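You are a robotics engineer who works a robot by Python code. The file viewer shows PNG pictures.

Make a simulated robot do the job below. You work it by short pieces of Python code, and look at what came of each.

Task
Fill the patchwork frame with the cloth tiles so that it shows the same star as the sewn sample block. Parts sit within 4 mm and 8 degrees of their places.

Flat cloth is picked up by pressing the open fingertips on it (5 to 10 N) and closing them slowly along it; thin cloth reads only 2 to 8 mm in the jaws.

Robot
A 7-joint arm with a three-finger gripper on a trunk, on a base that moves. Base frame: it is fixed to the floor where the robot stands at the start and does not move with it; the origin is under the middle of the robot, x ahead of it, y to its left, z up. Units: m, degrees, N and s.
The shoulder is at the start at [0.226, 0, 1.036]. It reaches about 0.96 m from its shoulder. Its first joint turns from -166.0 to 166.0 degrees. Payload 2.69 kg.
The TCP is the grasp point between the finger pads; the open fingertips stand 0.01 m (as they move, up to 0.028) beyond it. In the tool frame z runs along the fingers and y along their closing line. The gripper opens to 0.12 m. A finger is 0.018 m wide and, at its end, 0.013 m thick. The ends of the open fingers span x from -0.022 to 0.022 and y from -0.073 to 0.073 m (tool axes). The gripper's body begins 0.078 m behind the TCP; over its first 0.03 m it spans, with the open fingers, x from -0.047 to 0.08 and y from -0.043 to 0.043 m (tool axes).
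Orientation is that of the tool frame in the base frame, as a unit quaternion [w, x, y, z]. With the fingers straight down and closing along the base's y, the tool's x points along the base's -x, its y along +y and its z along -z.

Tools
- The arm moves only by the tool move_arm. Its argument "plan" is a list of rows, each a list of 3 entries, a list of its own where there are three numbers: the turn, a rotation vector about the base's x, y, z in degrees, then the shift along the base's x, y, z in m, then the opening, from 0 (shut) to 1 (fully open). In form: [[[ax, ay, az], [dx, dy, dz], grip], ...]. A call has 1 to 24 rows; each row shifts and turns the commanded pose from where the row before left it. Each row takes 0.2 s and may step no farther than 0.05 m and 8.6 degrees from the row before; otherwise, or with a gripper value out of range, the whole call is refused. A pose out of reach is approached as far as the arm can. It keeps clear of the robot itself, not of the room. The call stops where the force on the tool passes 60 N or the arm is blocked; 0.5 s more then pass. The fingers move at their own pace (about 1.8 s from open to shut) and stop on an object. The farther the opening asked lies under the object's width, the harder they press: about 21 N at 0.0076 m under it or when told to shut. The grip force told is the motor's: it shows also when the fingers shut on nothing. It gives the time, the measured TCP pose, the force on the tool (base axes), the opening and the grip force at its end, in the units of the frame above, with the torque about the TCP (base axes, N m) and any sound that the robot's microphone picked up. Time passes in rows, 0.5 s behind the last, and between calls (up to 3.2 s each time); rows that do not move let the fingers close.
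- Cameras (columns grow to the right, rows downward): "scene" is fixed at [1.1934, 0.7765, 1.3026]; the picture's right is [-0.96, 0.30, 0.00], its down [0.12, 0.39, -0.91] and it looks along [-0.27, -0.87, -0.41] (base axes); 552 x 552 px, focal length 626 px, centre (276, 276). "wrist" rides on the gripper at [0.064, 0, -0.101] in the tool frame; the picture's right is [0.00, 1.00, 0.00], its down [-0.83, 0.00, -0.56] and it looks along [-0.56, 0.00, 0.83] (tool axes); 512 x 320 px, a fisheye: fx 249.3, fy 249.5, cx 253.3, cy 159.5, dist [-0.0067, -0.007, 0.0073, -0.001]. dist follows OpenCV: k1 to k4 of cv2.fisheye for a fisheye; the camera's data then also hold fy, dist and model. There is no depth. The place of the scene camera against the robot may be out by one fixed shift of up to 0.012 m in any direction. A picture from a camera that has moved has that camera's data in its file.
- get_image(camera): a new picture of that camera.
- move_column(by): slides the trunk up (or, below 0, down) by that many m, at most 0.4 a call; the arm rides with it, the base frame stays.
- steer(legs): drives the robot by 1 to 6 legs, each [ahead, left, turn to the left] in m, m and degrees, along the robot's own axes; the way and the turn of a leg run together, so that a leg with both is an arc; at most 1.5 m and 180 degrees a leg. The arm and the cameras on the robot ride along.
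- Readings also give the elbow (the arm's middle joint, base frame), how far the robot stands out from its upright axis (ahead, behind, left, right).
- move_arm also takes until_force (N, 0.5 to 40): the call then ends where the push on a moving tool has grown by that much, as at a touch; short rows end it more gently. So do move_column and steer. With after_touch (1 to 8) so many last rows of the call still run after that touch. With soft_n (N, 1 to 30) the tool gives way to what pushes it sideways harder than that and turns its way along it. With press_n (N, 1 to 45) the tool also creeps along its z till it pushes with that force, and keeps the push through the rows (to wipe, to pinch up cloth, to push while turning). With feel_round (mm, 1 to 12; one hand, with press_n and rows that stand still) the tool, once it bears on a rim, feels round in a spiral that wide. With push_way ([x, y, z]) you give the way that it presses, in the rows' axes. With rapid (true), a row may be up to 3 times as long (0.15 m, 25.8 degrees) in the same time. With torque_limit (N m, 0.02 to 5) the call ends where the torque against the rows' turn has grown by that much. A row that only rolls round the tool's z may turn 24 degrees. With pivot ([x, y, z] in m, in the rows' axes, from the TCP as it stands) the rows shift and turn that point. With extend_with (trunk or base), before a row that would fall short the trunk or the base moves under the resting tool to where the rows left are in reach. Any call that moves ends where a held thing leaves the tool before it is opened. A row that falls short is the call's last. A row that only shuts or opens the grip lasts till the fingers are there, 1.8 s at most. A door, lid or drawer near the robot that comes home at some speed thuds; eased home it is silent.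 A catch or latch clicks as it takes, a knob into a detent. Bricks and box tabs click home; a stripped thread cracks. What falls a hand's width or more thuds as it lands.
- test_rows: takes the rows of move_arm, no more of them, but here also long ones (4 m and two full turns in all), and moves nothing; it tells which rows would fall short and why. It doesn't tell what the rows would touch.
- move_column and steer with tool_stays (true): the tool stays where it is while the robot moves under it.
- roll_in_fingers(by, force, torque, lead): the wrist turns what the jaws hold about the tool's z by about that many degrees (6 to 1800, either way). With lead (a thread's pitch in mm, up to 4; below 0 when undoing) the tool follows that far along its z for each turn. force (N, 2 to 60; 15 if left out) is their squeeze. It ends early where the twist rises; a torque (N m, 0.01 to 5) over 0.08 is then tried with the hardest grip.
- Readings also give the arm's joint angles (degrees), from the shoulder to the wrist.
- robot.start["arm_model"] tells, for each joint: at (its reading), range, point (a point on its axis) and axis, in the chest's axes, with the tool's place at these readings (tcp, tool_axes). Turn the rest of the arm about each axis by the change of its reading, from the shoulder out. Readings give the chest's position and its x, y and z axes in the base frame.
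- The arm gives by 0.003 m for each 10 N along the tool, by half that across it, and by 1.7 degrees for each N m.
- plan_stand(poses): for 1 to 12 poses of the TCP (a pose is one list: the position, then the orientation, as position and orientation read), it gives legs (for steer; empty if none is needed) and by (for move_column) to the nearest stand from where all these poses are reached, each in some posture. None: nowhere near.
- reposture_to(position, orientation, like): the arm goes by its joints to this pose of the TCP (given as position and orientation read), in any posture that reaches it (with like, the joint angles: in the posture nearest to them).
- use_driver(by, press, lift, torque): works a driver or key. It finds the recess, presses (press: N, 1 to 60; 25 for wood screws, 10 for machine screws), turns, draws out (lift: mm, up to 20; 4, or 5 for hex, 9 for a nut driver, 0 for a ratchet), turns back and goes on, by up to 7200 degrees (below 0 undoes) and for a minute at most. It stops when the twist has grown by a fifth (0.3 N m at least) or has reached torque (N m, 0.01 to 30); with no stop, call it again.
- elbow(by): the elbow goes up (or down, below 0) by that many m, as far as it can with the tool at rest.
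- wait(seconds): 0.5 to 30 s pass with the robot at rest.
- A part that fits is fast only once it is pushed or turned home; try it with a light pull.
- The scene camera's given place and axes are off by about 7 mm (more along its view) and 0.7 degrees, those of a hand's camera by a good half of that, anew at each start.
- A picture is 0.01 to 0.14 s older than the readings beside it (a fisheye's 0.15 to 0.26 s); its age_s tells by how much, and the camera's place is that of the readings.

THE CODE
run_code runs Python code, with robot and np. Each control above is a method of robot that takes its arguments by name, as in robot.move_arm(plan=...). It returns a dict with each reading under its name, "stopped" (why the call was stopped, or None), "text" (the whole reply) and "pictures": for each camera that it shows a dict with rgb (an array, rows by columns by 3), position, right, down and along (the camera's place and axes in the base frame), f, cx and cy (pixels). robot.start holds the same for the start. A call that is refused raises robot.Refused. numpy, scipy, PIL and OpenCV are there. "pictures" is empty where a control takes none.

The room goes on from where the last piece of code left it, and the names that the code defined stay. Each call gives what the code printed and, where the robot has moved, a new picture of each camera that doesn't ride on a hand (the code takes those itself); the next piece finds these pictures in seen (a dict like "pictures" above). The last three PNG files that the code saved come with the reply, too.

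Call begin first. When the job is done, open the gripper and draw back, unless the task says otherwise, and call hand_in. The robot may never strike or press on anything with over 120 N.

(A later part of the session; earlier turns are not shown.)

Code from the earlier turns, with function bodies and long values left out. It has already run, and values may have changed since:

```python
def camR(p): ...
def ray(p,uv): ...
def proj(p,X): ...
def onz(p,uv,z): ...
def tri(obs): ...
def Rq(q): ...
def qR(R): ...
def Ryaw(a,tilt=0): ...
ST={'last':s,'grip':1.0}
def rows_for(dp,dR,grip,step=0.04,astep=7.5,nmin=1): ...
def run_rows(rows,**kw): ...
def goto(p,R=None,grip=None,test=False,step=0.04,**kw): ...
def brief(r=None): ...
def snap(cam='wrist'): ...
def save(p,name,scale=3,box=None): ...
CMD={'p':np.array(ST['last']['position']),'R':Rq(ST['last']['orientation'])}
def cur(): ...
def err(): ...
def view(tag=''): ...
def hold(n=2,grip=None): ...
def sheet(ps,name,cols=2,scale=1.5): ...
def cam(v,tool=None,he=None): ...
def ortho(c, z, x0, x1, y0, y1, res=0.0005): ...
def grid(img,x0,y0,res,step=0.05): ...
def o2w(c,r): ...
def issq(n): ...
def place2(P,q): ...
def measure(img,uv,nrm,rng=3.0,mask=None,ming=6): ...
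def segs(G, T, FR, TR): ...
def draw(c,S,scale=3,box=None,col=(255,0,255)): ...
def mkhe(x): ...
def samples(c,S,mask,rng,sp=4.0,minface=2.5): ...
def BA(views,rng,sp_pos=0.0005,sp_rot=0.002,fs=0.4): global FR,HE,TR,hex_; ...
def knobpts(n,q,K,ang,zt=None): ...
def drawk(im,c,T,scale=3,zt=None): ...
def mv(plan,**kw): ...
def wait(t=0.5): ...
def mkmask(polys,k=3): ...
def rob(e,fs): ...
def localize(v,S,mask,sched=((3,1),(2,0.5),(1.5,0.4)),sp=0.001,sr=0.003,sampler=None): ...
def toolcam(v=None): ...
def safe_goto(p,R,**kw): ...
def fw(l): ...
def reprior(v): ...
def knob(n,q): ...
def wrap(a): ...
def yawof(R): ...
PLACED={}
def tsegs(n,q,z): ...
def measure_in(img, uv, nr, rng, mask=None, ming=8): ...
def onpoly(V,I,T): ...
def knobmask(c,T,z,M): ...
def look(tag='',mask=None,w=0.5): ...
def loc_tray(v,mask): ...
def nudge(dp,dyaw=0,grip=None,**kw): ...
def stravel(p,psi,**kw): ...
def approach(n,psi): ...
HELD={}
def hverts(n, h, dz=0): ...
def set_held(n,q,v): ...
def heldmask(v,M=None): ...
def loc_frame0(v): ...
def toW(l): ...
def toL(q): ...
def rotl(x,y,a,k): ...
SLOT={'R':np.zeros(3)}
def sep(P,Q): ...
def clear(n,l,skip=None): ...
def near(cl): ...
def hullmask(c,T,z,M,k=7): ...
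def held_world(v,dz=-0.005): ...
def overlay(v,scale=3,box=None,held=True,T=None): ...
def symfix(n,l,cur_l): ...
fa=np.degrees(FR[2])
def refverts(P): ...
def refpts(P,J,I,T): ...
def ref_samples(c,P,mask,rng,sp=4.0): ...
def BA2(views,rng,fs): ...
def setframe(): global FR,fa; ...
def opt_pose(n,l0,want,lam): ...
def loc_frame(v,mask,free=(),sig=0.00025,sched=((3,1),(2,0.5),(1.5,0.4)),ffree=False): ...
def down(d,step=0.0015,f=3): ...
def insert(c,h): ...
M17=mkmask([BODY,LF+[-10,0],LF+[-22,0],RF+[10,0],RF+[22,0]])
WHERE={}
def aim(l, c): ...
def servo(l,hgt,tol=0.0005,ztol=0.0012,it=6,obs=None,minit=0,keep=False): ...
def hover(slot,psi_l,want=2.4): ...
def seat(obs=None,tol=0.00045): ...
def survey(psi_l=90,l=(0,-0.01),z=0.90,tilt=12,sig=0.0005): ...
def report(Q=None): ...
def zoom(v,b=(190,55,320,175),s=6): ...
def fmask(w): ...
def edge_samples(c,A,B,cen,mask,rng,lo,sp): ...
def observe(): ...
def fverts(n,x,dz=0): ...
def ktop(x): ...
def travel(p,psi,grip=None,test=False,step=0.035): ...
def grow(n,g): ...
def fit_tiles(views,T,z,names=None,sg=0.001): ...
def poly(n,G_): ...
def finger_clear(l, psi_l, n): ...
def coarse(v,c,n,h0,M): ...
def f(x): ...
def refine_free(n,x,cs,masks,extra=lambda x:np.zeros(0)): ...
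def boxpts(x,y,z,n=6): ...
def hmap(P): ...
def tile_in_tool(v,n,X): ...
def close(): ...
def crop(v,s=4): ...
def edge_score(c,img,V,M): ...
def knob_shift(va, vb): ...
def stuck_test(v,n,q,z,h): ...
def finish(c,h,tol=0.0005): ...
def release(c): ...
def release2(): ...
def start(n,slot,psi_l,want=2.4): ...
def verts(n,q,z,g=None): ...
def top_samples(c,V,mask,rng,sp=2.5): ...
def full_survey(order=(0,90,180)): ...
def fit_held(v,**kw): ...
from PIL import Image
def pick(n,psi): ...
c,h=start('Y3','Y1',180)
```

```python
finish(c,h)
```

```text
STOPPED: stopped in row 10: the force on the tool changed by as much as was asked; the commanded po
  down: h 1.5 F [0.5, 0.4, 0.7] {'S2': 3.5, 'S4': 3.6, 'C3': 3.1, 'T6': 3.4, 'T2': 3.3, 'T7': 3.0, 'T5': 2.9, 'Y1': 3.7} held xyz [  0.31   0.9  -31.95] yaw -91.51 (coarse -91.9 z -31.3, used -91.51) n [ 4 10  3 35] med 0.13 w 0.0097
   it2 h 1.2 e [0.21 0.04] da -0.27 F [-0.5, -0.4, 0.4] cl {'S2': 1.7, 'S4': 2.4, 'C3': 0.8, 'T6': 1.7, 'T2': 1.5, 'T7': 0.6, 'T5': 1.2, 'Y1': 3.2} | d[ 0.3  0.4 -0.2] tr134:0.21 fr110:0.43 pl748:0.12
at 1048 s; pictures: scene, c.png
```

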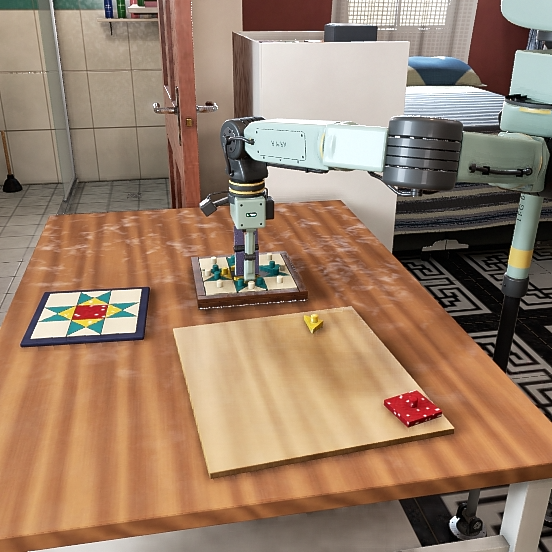

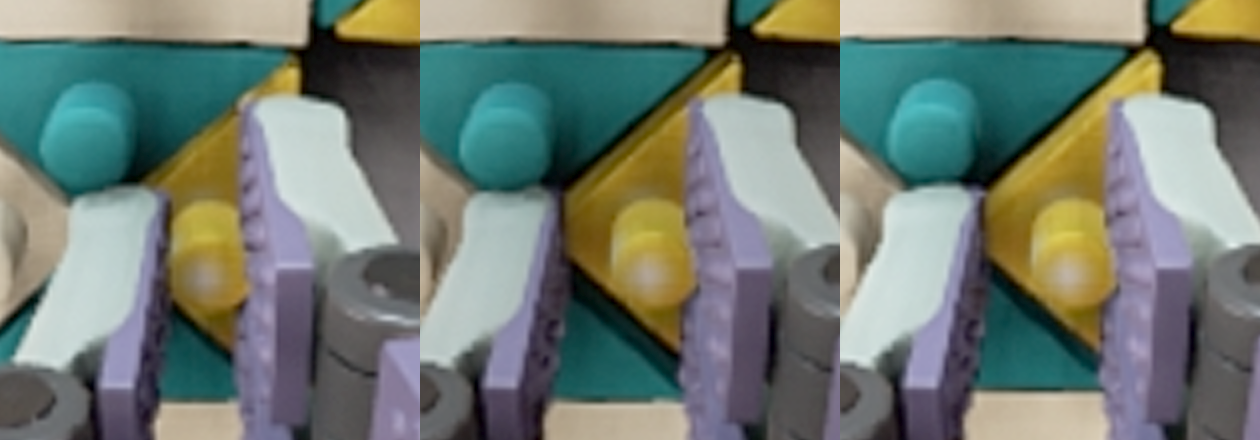

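```python
ims=[]
v=look(w=0.5); ims.append(crop(v)); print(loc_frame(v,M17), v['fit'][0], ST['v']['fit'][0], ST['last']['force'])
r=mv([[[0,0,0],[0,0,-0.0013],0.135]]*4,until_force=2.0); v=look(w=0.8); ims.append(crop(v)); print(loc_frame(v,M17), v['fit'][0], ST['last']['force'])
im=np.hstack(ims); Image.fromarray(np.uint8(255*(im/255.)**0.7)).save('c.png')
```

```text
d[-0.3 -0.1  0.6] tr136:0.13 fr93:0.39 pl753:0.14  [ 0.9096 -0.2628  0.8399] [ 0.9088 -0.2629  0.8357] [-0.5, -0.8, -0.3]
d[ 0.4 -0.5 -0.8] tr135:0.13 fr110:0.37 pl775:0.13  [ 0.9097 -0.2629  0.8349] [0.0, 0.0, 0.1]
at 1050 s; pictures: scene, c.png
```

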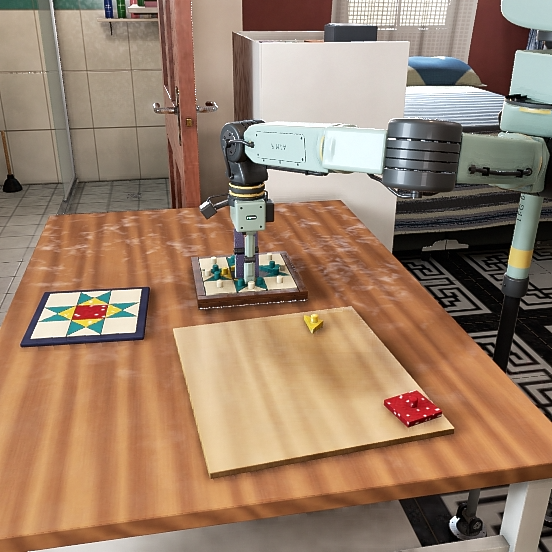

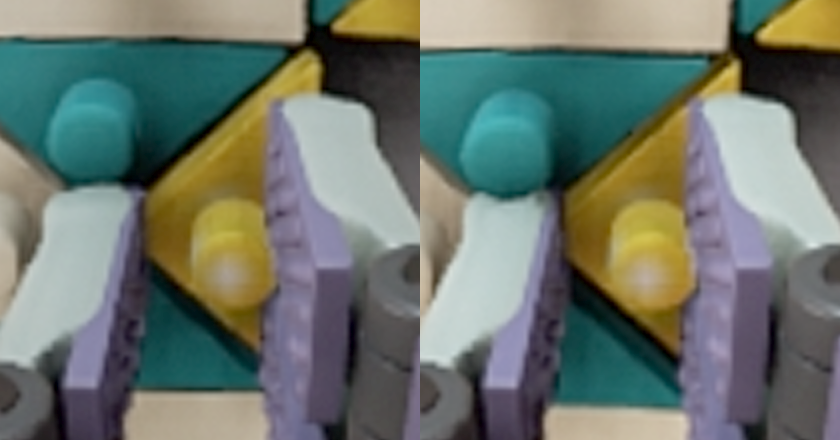

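```python
ims=[]
for k in range(2):
    r=mv([[[0,0,0],[0,0,-0.0009],0.135]],until_force=3.0); v=look(w=0.8); ims.append(crop(v)); print(loc_frame(v,M17), v['fit'][0], ST['last']['force'],ST['last']['width'])
im=np.hstack(ims); Image.fromarray(np.uint8(255*(im/255.)**0.7)).save('c.png')
```

```text
d[-0.1  0.6  0.1] tr134:0.13 fr106:0.32 pl781:0.14  [ 0.9097 -0.2629  0.8339] [0.1, 0.2, -0.5] 0.016
d[-0.1 -0.2  0.8] tr135:0.14 fr103:0.32 pl779:0.14  [ 0.91   -0.262   0.8329] [-0.4, 0.0, 0.2] 0.016
at 1053 s; pictures: scene, c.png
```

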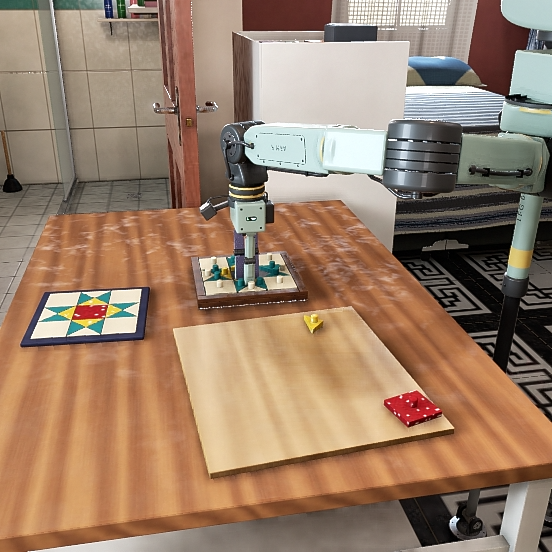

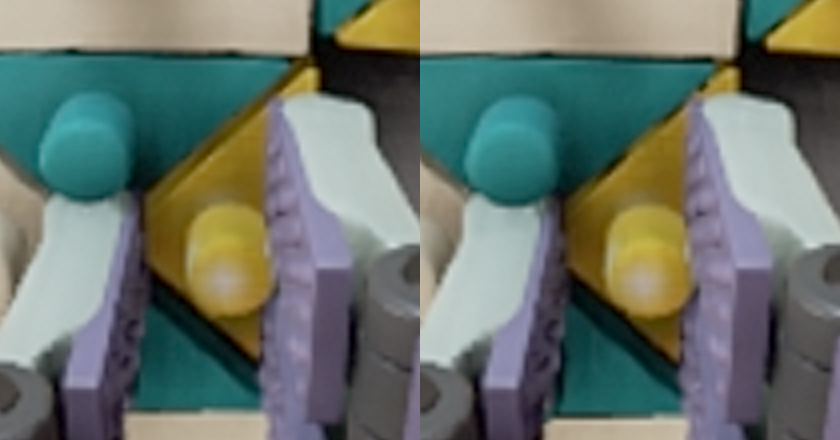

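```python
ims=[]
u=np.array([-np.sin(np.radians(fa)),np.cos(np.radians(fa))])   # outward for this slot
mv([[[0,0,0],[float(-0.001*u[0]),float(-0.001*u[1]),0.0],0.135]]*2); v=look(w=0.8); ims.append(crop(v)); print(loc_frame(v,M17), v['fit'][0], ST['last']['force'])
mv([[[0,0,0],[0,0,0.0013],0.135]]*3); v=look(w=0.8); ims.append(crop(v)); print(loc_frame(v,M17), v['fit'][0], ST['last']['force'])
im=np.hstack(ims); Image.fromarray(np.uint8(255*(im/255.)**0.7)).save('c.png')
```

```text
d[-0.3  0.5  0.2] tr135:0.14 fr111:0.35 pl793:0.14  [ 0.9103 -0.2642  0.8328] [0.1, -0.2, -0.1]
d[-0.1  0.  -0.3] tr135:0.14 fr103:0.38 pl773:0.13  [ 0.9097 -0.2642  0.8366] [-0.1, 0.0, 0.1]
at 1056 s; pictures: scene, c.png
```

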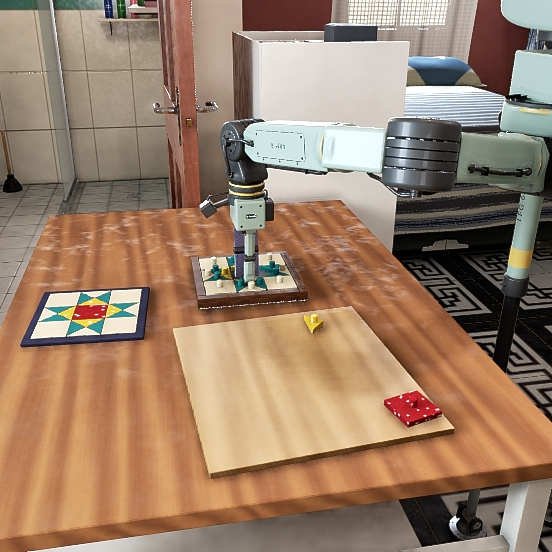

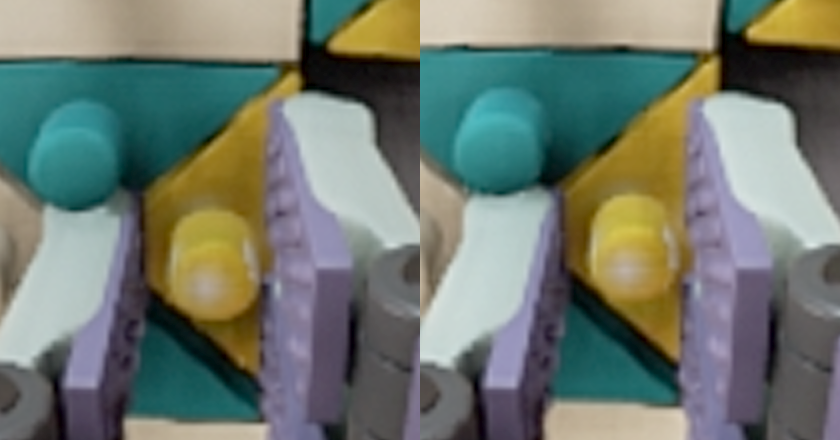

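```python
ST['c']=ST['c']+np.array([0.0007,-0.001,0])
mv([[[0,0,0],[0,0,0.002],0.135]]*2)
release2()
```

```text
after d[ 0.7 -0.6 -1.1] tr128:0.11 fr77:0.35 pl714:0.12 {'Y3': [0.7, -0.4, 0.8]} 56
  placed Y3 Y1 off nominal [ 1.1 -0.4] 1.1 {'S2': 0.4, 'C3': 2.6, 'T6': 0.7, 'T2': 3.5, 'T7': 0.3, 'T5': 3.5, 'Y1': 1.9}
at 1059 s; pictures: scene, b.png
```

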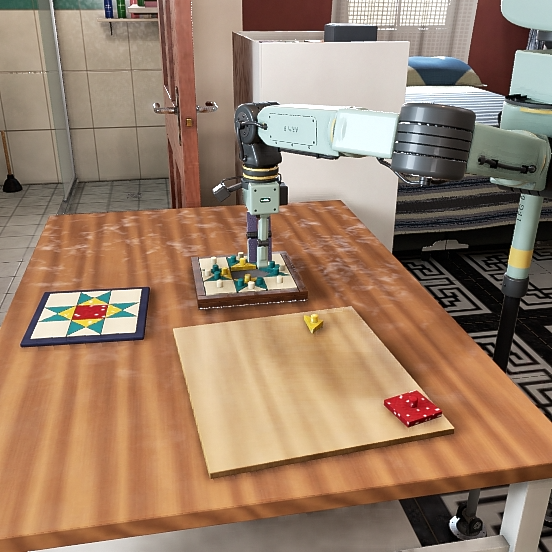

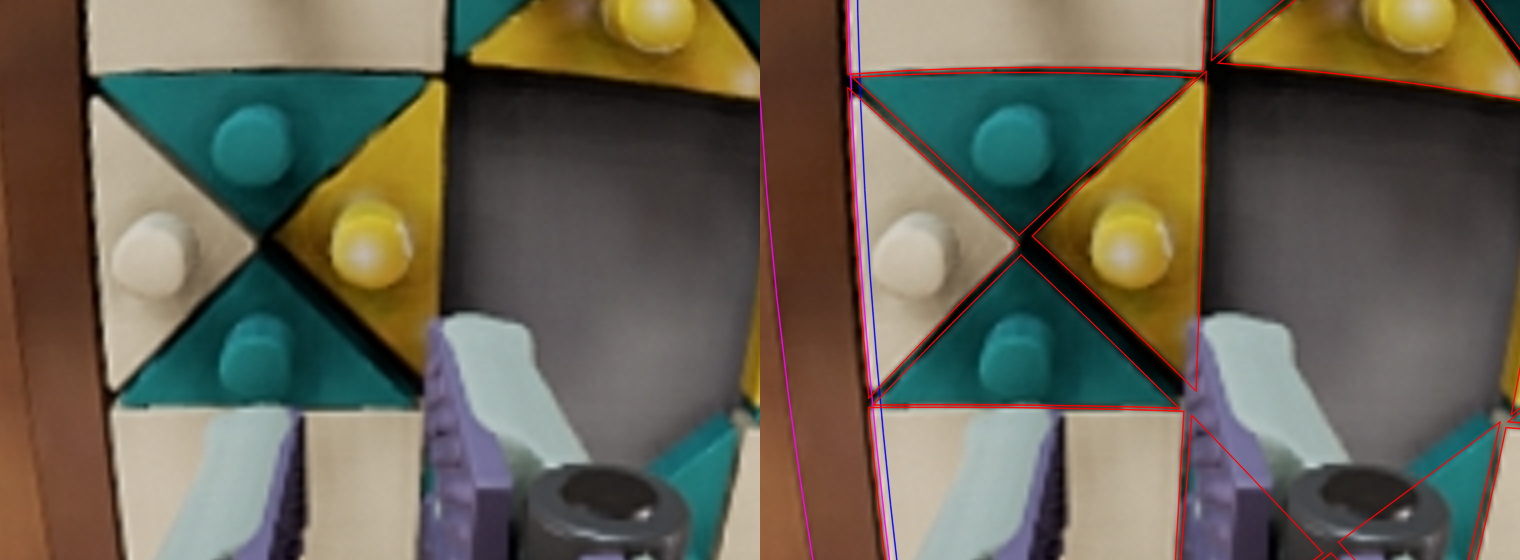

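```python
def tcp_to(tg,g,tol=0.0005,ztol=0.0008,it=4,bs=None):
    bs=[] if bs is None else bs; M=fmask(g*0.12+0.001)
    for i in range(it+1):
        v=look('n'); s=loc_frame(v,M); p=v['fit'][0]; bs.append(p-CMD['p']); e=tg-p
        if (np.linalg.norm(e[:2])<tol and abs(e[2])<ztol) or i==it: break
        assert np.linalg.norm(ST['last']['force'])<6
        d=tg-np.mean(bs[-3:],0)-CMD['p']
        if np.linalg.norm(d)<0.0005: d[2]+=0.0005*np.sign(e[2])
        nudge(d,grip=g)
    print('  tcp it%d e'%i,np.round(e*1000,1),ST['last']['force'],s); ST['v']=v
    return bs
def push_in(n,psi_l,goal):
    psi=fa+psi_l; ty=np.array([-np.sin(np.radians(psi)),np.cos(np.radians(psi))]); k=knob(n,PLACED[n]); ims=[]
    p0=k-0.0015*ty
    if CMD['p'][2]<0.85: nudge([0,0,0.856-CMD['p'][2]])
    stravel([*p0,0.856],psi,grip=0.135)
    bs=tcp_to(np.array([*p0,0.850]),0.135,tol=0.0007,ztol=0.0015)
    d=np.array([*p0,0.8355])-np.mean(bs[-3:],0)-CMD['p']
    rows=[[[0,0,0],[0,0,float(d[2]/8)],0.135] for i in range(8)]; rows[0][1][0]=float(d[0]); rows[0][1][1]=float(d[1])
    r=mv(rows,until_force=3); assert not r['stopped']
    v=look('n'); loc_frame(v,M17); ims.append(crop(v)); bs.append(v['fit'][0]-CMD['p']); print('  down',np.round((v['fit'][0]-[*p0,0.8355])*1000,1))
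    mv([[[0,0,0],[0,0,0],0.107]]); w=ST['last']['width']
    p1=knob(n,toW(goal))-(w/2-0.0042)*ty
    tcp_to(np.array([*p1,0.8352]),0.107,tol=0.00045,bs=bs); ims.append(crop(ST['v']))
    mv([[[0,0,0],[float(0.0008*ty[0]),float(0.0008*ty[1]),0],0.135]]); mv([[[0,0,0],[0,0,0.0013],0.135]]*3); v=look(w=0.8); ims.append(crop(v))
    im=np.hstack(ims); Image.fromarray(np.uint8(255*(im/255.)**0.7)).save('c.png')
    ST['c']=goal.copy(); HELD.update(n=n,slot=WHERE[n])
goal=opt_pose('Y3',SLOT['Y1'],0.3,0.05); print(goal,near(clear('Y3',goal)))
push_in('Y3',180,goal)
```

```text
[0.     0.0385 1.5708] {'S2': 1.4, 'S4': 2.6, 'C3': 1.0, 'T6': 1.7, 'T2': 1.8, 'T7': 0.4, 'T5': 1.5, 'Y1': 2.9}
  tcp it1 e [-0.2 -0.5 -0. ] [0.9, 0.5, -0.5] d[-0.6  1.1  0.4] tr137:0.12 fr108:0.37 pl772:0.12 
  down [0.  0.4 0.3]
  tcp it4 e [-0.4 -0.1 -0.7] [-0.6, 0.0, 1.3] d[ 0.5 -0.4  0.8] tr139:0.11 fr109:0.28 pl779:0.14
at 1071 s; pictures: scene, c.png
```

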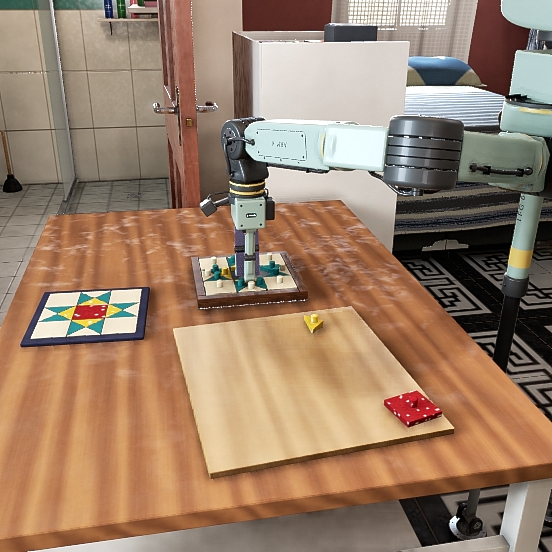

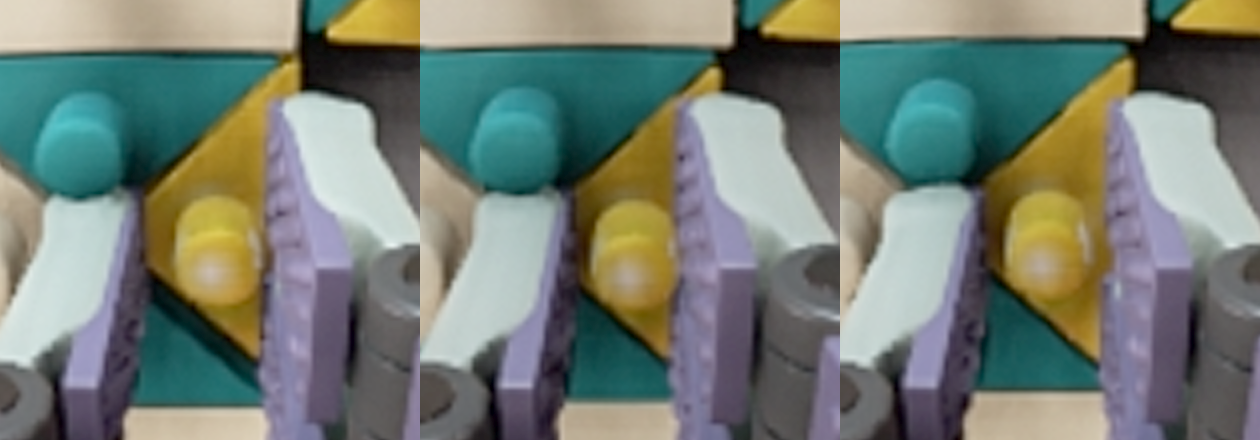

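```python
release2()
c,h=start('Y2','Y2',270)
```

```text
after d[-0.1 -0.2 -0.1] tr128:0.12 fr76:0.26 pl703:0.12 {'Y3': [-0.1, 0.9, -0.3]} 56
  placed Y3 Y1 off nominal [-0.2  2. ] -0.3 {'S2': 1.8, 'S4': 2.6, 'C3': 0.2, 'T6': 2.5, 'T2': 1.0, 'T7': 0.3, 'T5': 2.5, 'Y1': 3.7}
finger gap (1.5, 'T1')
pick Y2 psi 264.6 it1 e [-0.  -0.4 -0.5] fwd 0.4 0.14 tile shift [-0.4 -0.1 -0.3] w 0.01 5.0 j7 -143.4
  held xyz [  0.26   1.12 -32.26] yaw -90.61 (coarse -91.4 z -32.0, used -91.22) n [25 11  1 32] med 0.24 w 0.0100
 slot Y2 final [-37.8   0.7] {'S3': 3.3, 'S4': 1.8, 'C2': 1.6, 'T2': 1.9, 'T8': 1.9, 'T5': 1.1, 'T1': 0.5, 'Y4': 3.9, 'Y3': 2.8} insert [-35.7   1.2] -0.1 {'S4': 3.0, 'C2': 3.4, 'T2': 3.1, 'T8': 3.6, 'T5': 2.3, 'T1': 2.3, 'Y3': 2.4}
   it2 h 13.9 e [-0.11  0.26] da 0.19 F [-0.3, 0.2, 0.2] cl {'S4': 3.4, 'C2': 3.4, 'T2': 3.4, 'T8': 3.5, 'T5': 2.6, 'T1': 2.2, 'Y4': 4.0, 'Y3': 2.7} | d[-0.1 -0.7  0.2] sm6:0.34 fr106:0.15 pl742:0.15 
  held xyz [  0.32   1.08 -32.11] yaw -90.39 (coarse -91.0 z -31.5, used -90.61) n [19  9  3 35] med 0.18 w 0.0100 j7 -161.4
at 1093 s; pictures: scene, b.png, a.png
```

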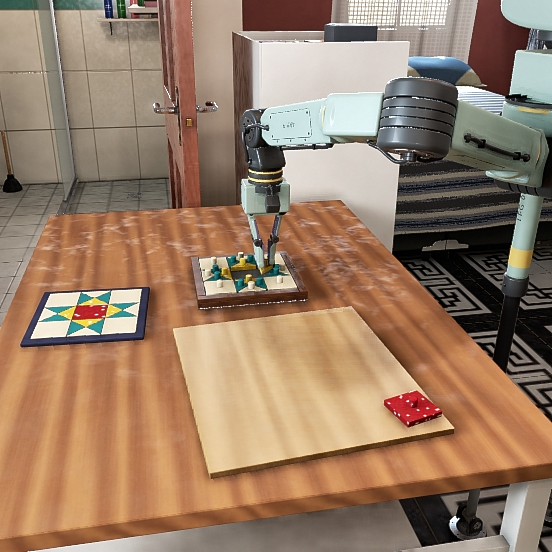

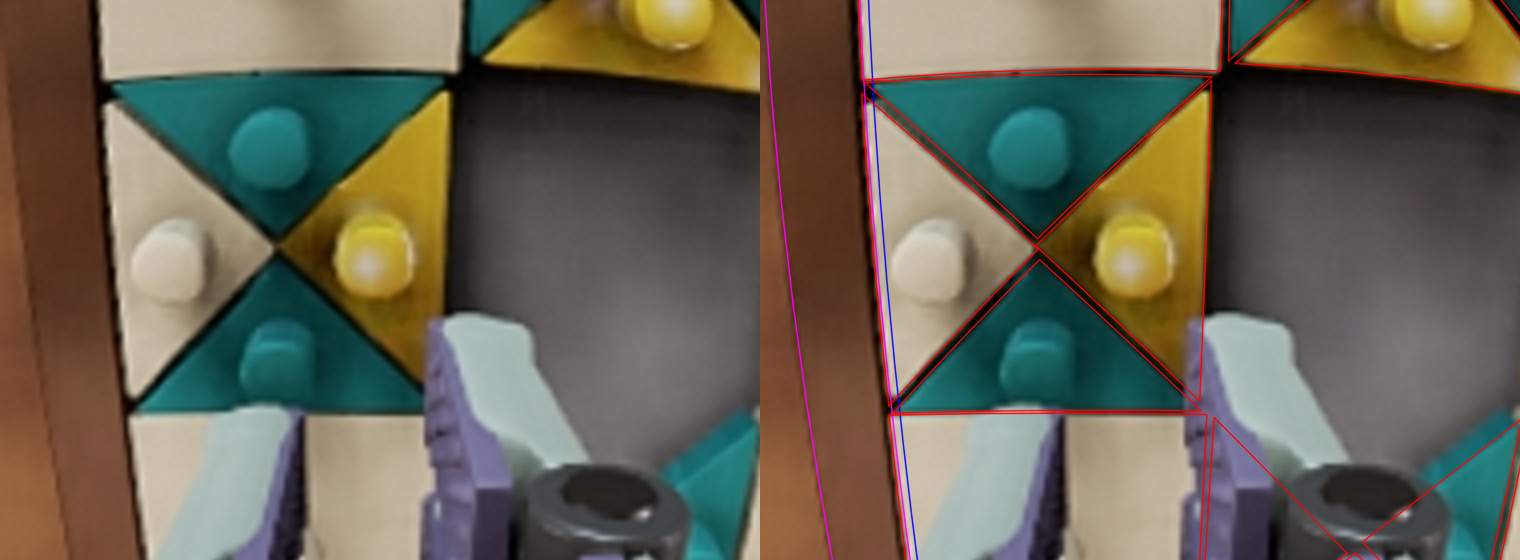

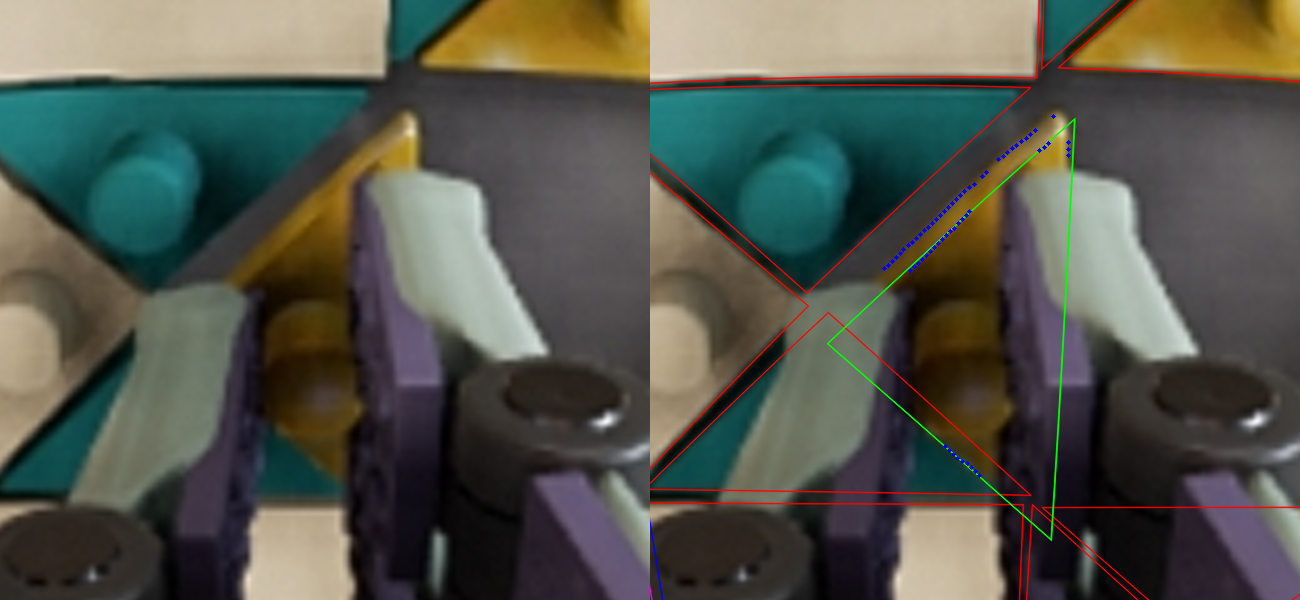

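```python
HELD['fin']=np.array([-0.0383,0.0006,np.pi]); print(near(clear('Y2',HELD['fin'])),finger_clear(HELD['fin'],270,'Y2'))
finish(c,h)
```

```text
{'S3': 3.2, 'S4': 1.6, 'C2': 1.2, 'T2': 1.6, 'T8': 1.5, 'T5': 0.8, 'T1': 0.0, 'Y4': 3.8, 'Y3': 2.9} (1.4, 'T5')
  down: h 0.4 F [0.5, 0.5, 1.3] {'S4': 3.5, 'C2': 3.4, 'T2': 3.6, 'T8': 3.6, 'T5': 2.8, 'T1': 2.3, 'Y4': 3.9, 'Y3': 2.7} held xyz [  0.25   0.92 -32.22] yaw -90.17 (coarse -90.6 z -32.5, used -90.53) n [19 11  3 29] med 0.26 w 0.0100
   it10 h 1.4 e [0.21 0.45] da 0.04 F [0.1, 0.2, 0.4] cl {'S3': 2.7, 'S4': 2.1, 'C2': 0.7, 'T2': 1.8, 'T8': 1.0, 'T5': 1.1, 'T1': -0.4, 'Y4': 3.3, 'Y3': 3.4} | d[-1.  -0.3  1. ] sm1:0.26 fr121:0.16 pl746:0.16
at 1108 s; pictures: scene, c.png
```

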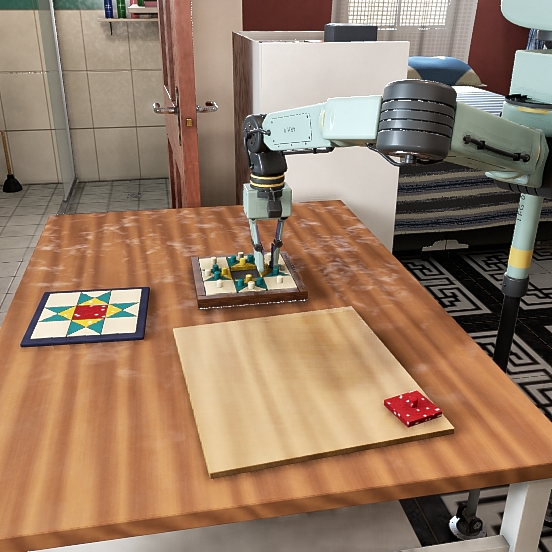

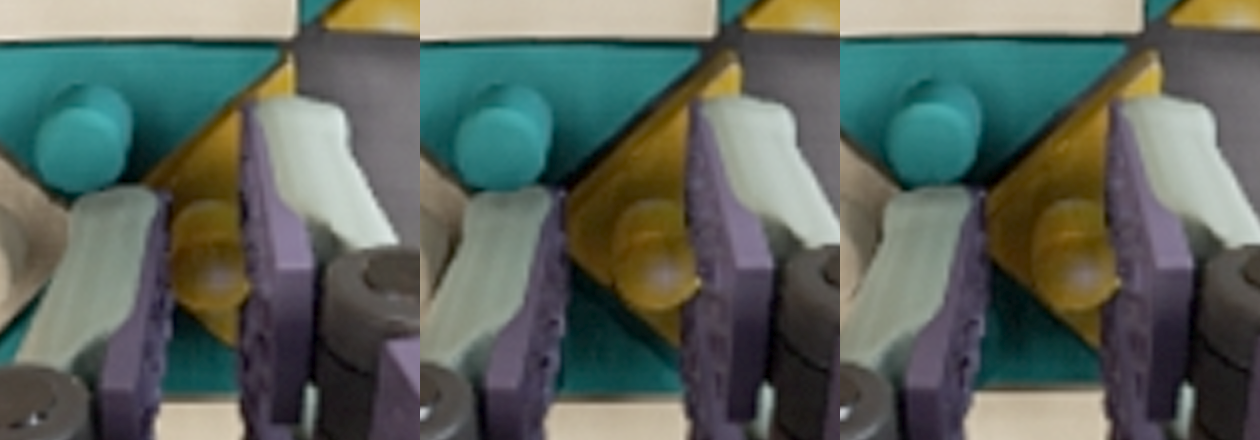

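```python
ims=[]
v=look(w=0.5); print(loc_frame(v,M17), v['fit'][0], ST['v']['fit'][0], ST['last']['force'])
dz=0.8346-v['fit'][0][2]
r=mv([[[0,0,0],[0,0,float(dz/4)],0.135]]*4,until_force=2.5); v=look(w=0.8); ims.append(crop(v)); print(loc_frame(v,M17), v['fit'][0], ST['last']['force'])
for k in range(2):
    if v['fit'][0][2]<0.8333: break
    r=mv([[[0,0,0],[0,0,-0.0008],0.135]],until_force=3.0); v=look(w=0.8); ims.append(crop(v)); print(loc_frame(v,M17), v['fit'][0], ST['last']['force'],ST['last']['width'])
im=np.hstack(ims); Image.fromarray(np.uint8(255*(im/255.)**0.7)).save('c.png')
```

```text
d[-0.4  1.1 -0.3] sm2:0.33 fr107:0.15 pl742:0.15  [ 0.8613 -0.2981  0.8392] [ 0.8623 -0.2984  0.8361] [1.8, 0.1, -0.1]
d[ 0.2 -0.2  0.1] sm1:0.34 fr111:0.14 pl754:0.16  [ 0.8622 -0.2983  0.8351] [-0.2, -0.1, 0.8]
d[-0.2 -0.3  0.9] fr109:0.12 pl759:0.15  [ 0.8622 -0.2983  0.8341] [0.1, 0.7, -0.6] 0.0162
d[-0.5  0.   0.6] fr110:0.16 pl764:0.17  [ 0.8621 -0.2983  0.833 ] [0.4, 0.3, 0.1] 0.0162
at 1114 s; pictures: scene, c.png
```

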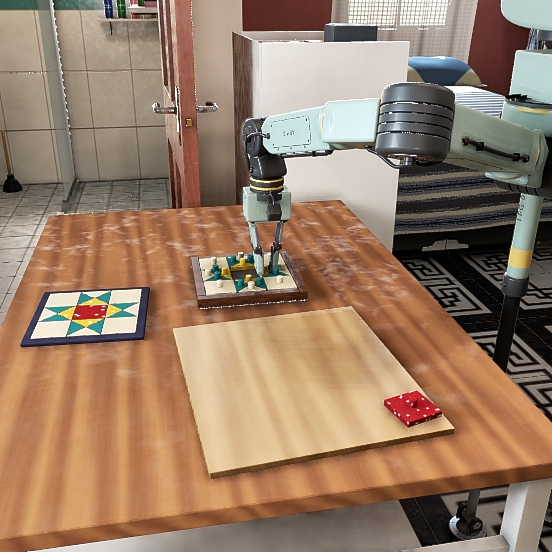

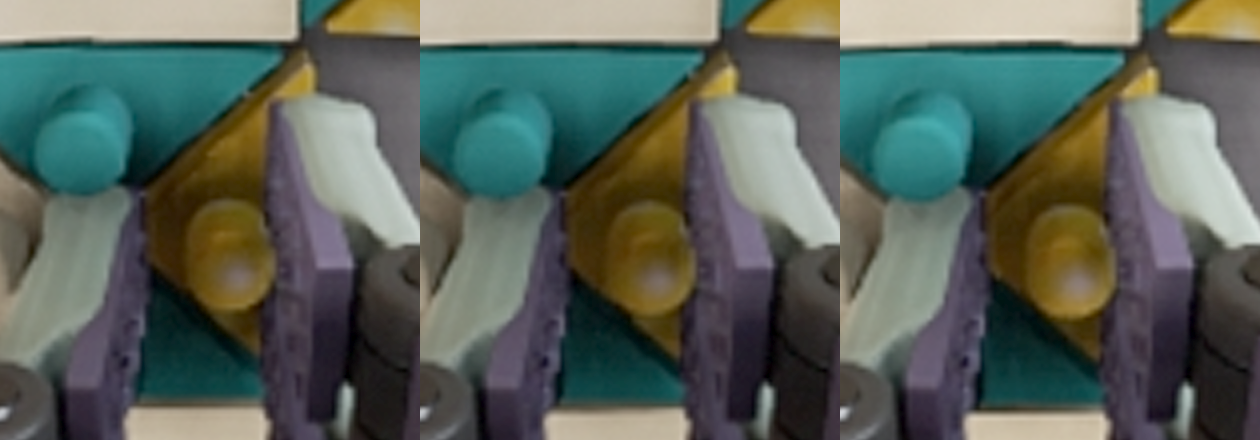

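```python
ims=[]
psi=fa+270; ty=np.array([-np.sin(np.radians(psi)),np.cos(np.radians(psi))])
mv([[[0,0,0],[float(0.0009*ty[0]),float(0.0009*ty[1]),0.0],0.135]]*2); v=look(w=0.8); ims.append(crop(v)); print(loc_frame(v,M17), v['fit'][0], ST['last']['force'])
mv([[[0,0,0],[0,0,0.0013],0.135]]*3); v=look(w=0.8); ims.append(crop(v)); print(loc_frame(v,M17), v['fit'][0], ST['last']['force'])
im=np.hstack(ims); Image.fromarray(np.uint8(255*(im/255.)**0.7)).save('c.png')
```

```text
d[-0.7 -0.6 -0.1] sm1:0.22 fr112:0.17 pl770:0.16  [ 0.8634 -0.2976  0.833 ] [0.6, 0.6, -0.3]
d[-1.7 -0.   0.6] sm2:0.30 fr112:0.16 pl756:0.16  [ 0.8642 -0.298   0.8369] [-1.1, -0.2, 0.1]
at 1117 s; pictures: scene, c.png
```

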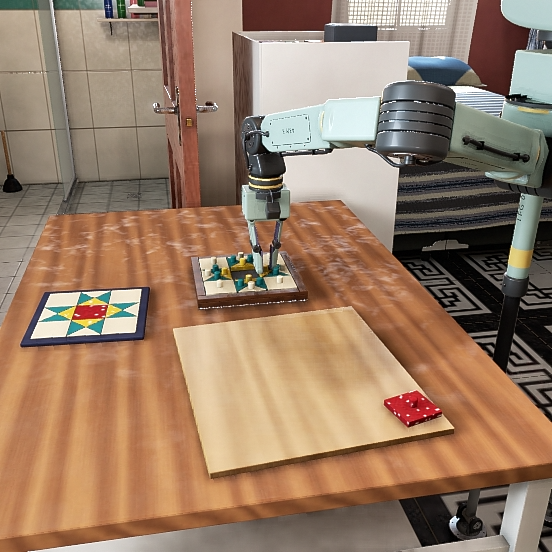

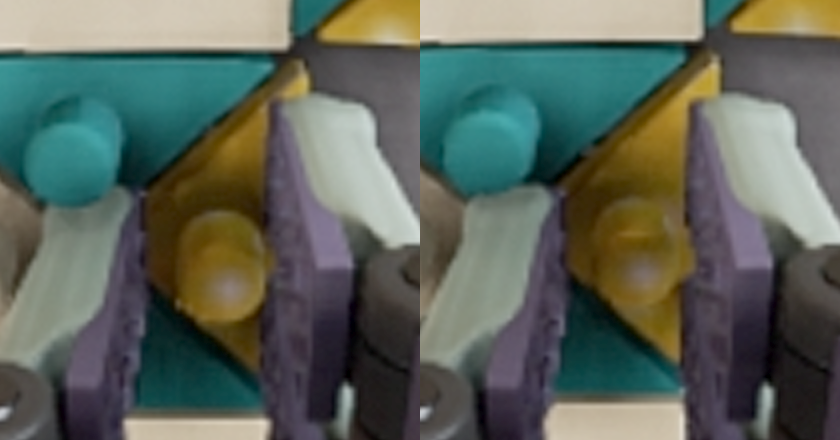

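```python
ST['c']=np.array([-0.0365,0.0006,np.pi])
mv([[[0,0,0],[0,0,0.002],0.135]]*2)
release2()
print(loc_frame(ST['v'],M17,free=['Y2','T1','T5','C2'],sched=((2,0.6),(1.5,0.4))))
```

```text
after d[ 0.4 -0.8  1.3] sm4:0.28 fr92:0.15 pl728:0.15 {'Y2': [0.5, -0.2, -0.3]} 56
  placed Y2 Y2 off nominal [1.4 0.5] -0.3 {'S3': 3.9, 'S4': 3.3, 'C2': 2.8, 'T2': 3.5, 'T8': 2.9, 'T5': 2.5, 'T1': 1.6, 'Y4': 3.6, 'Y3': 3.1}
d[ 0.4 -0.8  1.3] sm4:0.31 fr92:0.15 pl728:0.14
at 1120 s; pictures: scene, b.png
```

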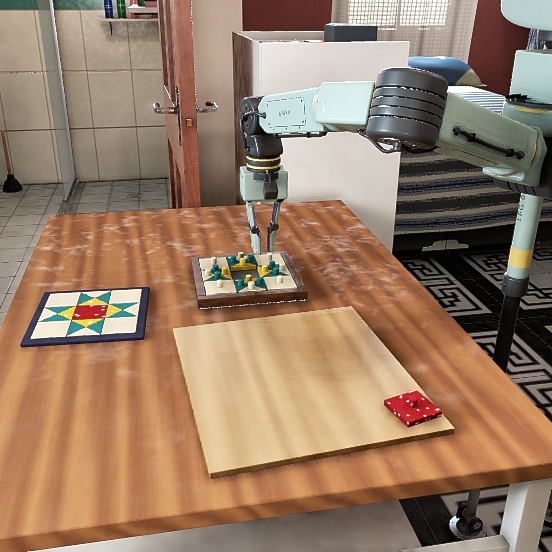

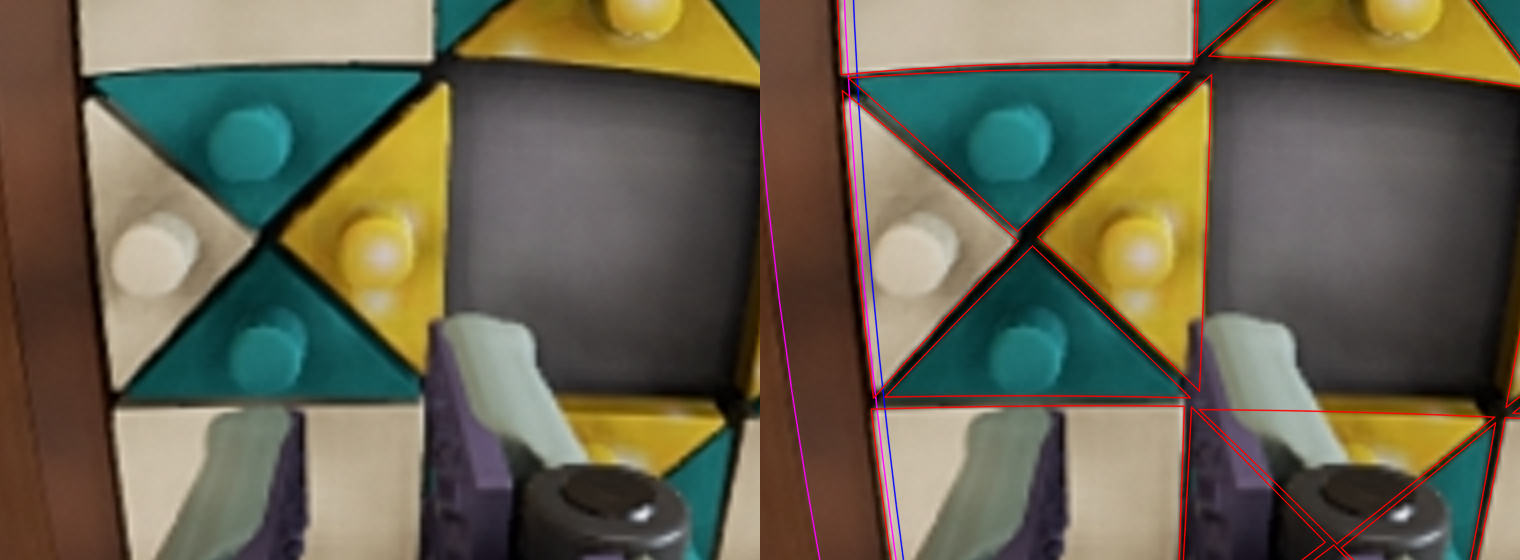

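```python
PLACED.update(ST['v']['Q'])
goal=np.array([-0.0383,0.0005,np.pi]); print(near(clear('Y2',goal)))
push_in('Y2',270,goal)
```

```text
{'S3': 3.0, 'S4': 1.8, 'C2': 1.2, 'T2': 1.9, 'T8': 1.4, 'T5': 0.8, 'T1': 0.1, 'Y4': 3.7, 'Y3': 3.1}
  tcp it1 e [-0.1  0.   1.3] [0.0, 0.3, -0.7] d[-0.6  0.7 -0.4] sm5:0.57 fr102:0.14 pl776:0.13 
  down [-0.5 -0.3 -1.1]
  tcp it4 e [ 0.1 -0.5 -0.2] [0.0, -0.2, -0.2] d[-2.  -0.1 -0.1] fr111:0.19 pl767:0.14
at 1132 s; pictures: scene, c.png
```

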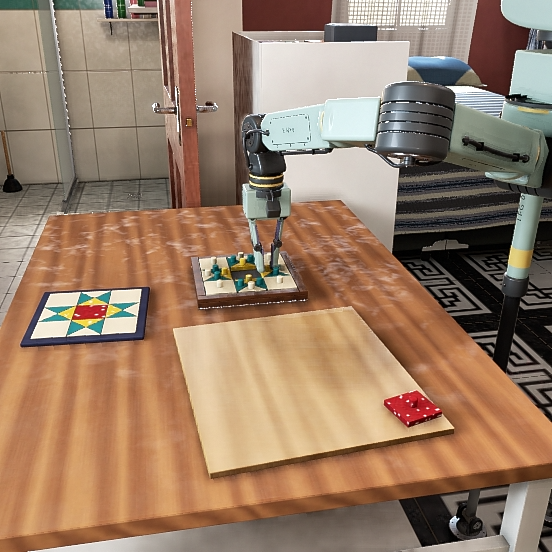

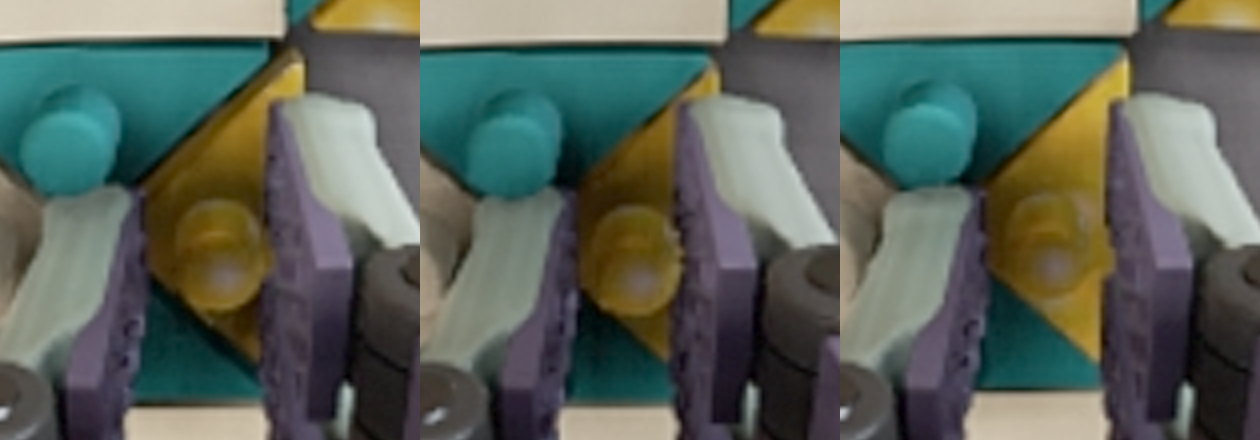

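```python
release2()
sv=full_survey((180,0,90))
print('red',near(clear('R',SLOT['R'])))
ins=opt_pose('R',SLOT['R'],3.0,0.05); print(np.round(ins[:2]*1000,2),np.degrees(ins[2]),near(clear('R',ins)))
```

```text
after d[-0.4 -0.4 -0. ] sm2:0.42 fr93:0.13 pl711:0.15 {'Y2': [-1.1, -0.4, -0.3]} 54
  placed Y2 Y2 off nominal [-1.9 -0.1] -0.3 {'S3': 2.4, 'S4': 2.4, 'C2': 0.1, 'T2': 1.7, 'T8': 2.0, 'T5': 0.9, 'T1': -0.8, 'Y4': 3.5, 'Y3': 3.8}
d[-0.2 -0.4  0. ] tr64:0.09 fr134:0.31 pl1033:0.13 
d[-0.4  0.7  0.3] tr50:0.18 fr144:0.36 pl1039:0.12 {'T1': [-0.6, -0.5, -0.3]}
d[-0.5  1.1  0.2] tr61:0.17 sm28:0.17 fr152:0.19 pl1012:0.14 {'T1': [-0.7, -0.5, -0.4]}
S1 S3 [ 1.  -1.1] 0.1 grow -0.05 501 0.13 {'rx': -0.1, 'ry': -0.1, 'T4': 0.8, 'T3': 1.0}
S2 S0 [0.1 0.5] -0.2 grow -0.11 462 0.1 {'rx': 0.8, 'ry': 0.4, 'C4': 1.8, 'T6': 0.6, 'T7': 0.4, 'Y3': 1.6}
S3 S2 [-1.1 -1.1] 0.0 grow -0.06 501 0.08 {'rx': -0.1, 'ry': -0.1, 'C1': 1.9, 'T8': 0.4, 'T1': 0.9}
S4 S1 [-1.2  1. ] 0.0 grow -0.16 459 0.16 {'rx': -0.3, 'ry': -0.1, 'T2': 0.3, 'T5': 0.6}
C4 C0 [0.9 0.2] 0.2 grow -0.07 271 0.09 {'rx': -0.1, 'S2': 1.8, 'T6': 1.0, 'T4': 1.2, 'Y1': 1.5}
C2 C2 [-0.7 -0.2] 0.7 grow -0.03 272 0.1 {'rx': -0.2, 'T5': 0.6, 'T1': 1.0, 'Y2': 0.1}
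C3 C1 [-0.6  0.7] -0.2 grow -0.08 240 0.1 {'ry': 0.2, 'T2': 1.3, 'T7': 1.0, 'Y3': 0.4}
C1 C3 [-0.5 -0.7] -0.6 grow -0.04 290 0.1 {'ry': -0.0, 'S3': 1.9, 'T8': 1.2, 'T3': 0.5, 'Y4': 0.8}
T6 Ta0 [0.9 0.4] 0.4 grow -0.09 266 0.11 {'rx': 0.6, 'S2': 0.6, 'C4': 1.0, 'Y1': 0.9}
T4 Tb0 [ 1.5 -1. ] 0.3 grow -0.11 272 0.11 {'rx': -0.0, 'S1': 0.8, 'C4': 1.2, 'Y1': 1.1, 'Y4': 1.7}
T2 Ta1 [-1.7  1.1] -0.0 grow -0.17 246 0.12 {'ry': 0.3, 'S4': 0.3, 'C3': 1.3, 'Y3': 1.1, 'Y2': 1.7}
T7 Tb1 [0.4 1.4] -0.5 grow -0.26 239 0.14 {'ry': 0.2, 'S2': 0.4, 'C3': 1.0, 'Y3': 0.7}
T8 Tb3 [-1.1 -0.7] -0.8 grow -0.18 279 0.14 {'ry': 0.9, 'S3': 0.4, 'C1': 1.2, 'T1': 1.3, 'Y4': 0.8}
T3 Ta3 [ 0.5 -1.8] 0.7 grow -0.08 282 0.1 {'ry': -0.1, 'S1': 1.0, 'C1': 0.5, 'Y1': 1.3, 'Y4': 1.2}
T5 Tb2 [-1.6  0.8] -0.9 grow -0.07 263 0.1 {'rx': 0.0, 'S4': 0.6, 'C2': 0.6, 'Y2': 1.0}
T1 Ta2 [-0.6 -0.9] -0.3 grow -0.20 271 0.12 {'rx': 0.8, 'S3': 0.9, 'C2': 1.0, 'T8': 1.3, 'Y4': 1.3, 'Y2': 0.4}
Y1 Y0 [ 1.1 -0.7] -0.9 grow -0.04 282 0.13 {'C4': 1.5, 'T6': 0.9, 'T4': 1.1, 'T3': 1.3}
Y4 Y3 [ 0.2 -1.4] 0.4 grow 0.11 298 0.14 {'C1': 0.8, 'T4': 1.7, 'T8': 0.8, 'T3': 1.2, 'T1': 1.3}
Y3 Y1 [-0.   2.1] -0.6 grow -0.04 261 0.14 {'S2': 1.6, 'C3': 0.4, 'T2': 1.1, 'T7': 0.7}
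Y2 Y2 [-1.9 -0.1] -0.1 grow -0.01 275 0.14 {'C2': 0.1, 'T2': 1.7, 'T5': 1.0, 'T1': 0.4}
red {'S1': 2.0, 'S2': 1.5, 'S3': 2.0, 'S4': 2.1, 'T6': 2.3, 'T4': 3.0, 'T2': 3.1, 'T7': 2.8, 'T8': 2.0, 'T3': 3.1, 'T5': 2.9, 'T1': 2.3, 'Y1': 1.6, 'Y4': 2.1, 'Y3': 2.6, 'Y2': 2.7}
[-0.24  0.21] -0.8632712351620144 {'S1': 2.6, 'S2': 1.7, 'S3': 2.6, 'S4': 2.3, 'T6': 2.2, 'T4': 3.7, 'T2': 2.8, 'T7': 3.0, 'T8': 2.7, 'T3': 2.9, 'T5': 3.1, 'T1': 2.3, 'Y1': 2.2, 'Y4': 1.9, 'Y3': 2.6, 'Y2': 2.2}
at 1155 s; pictures: scene, b.png, a.png
```

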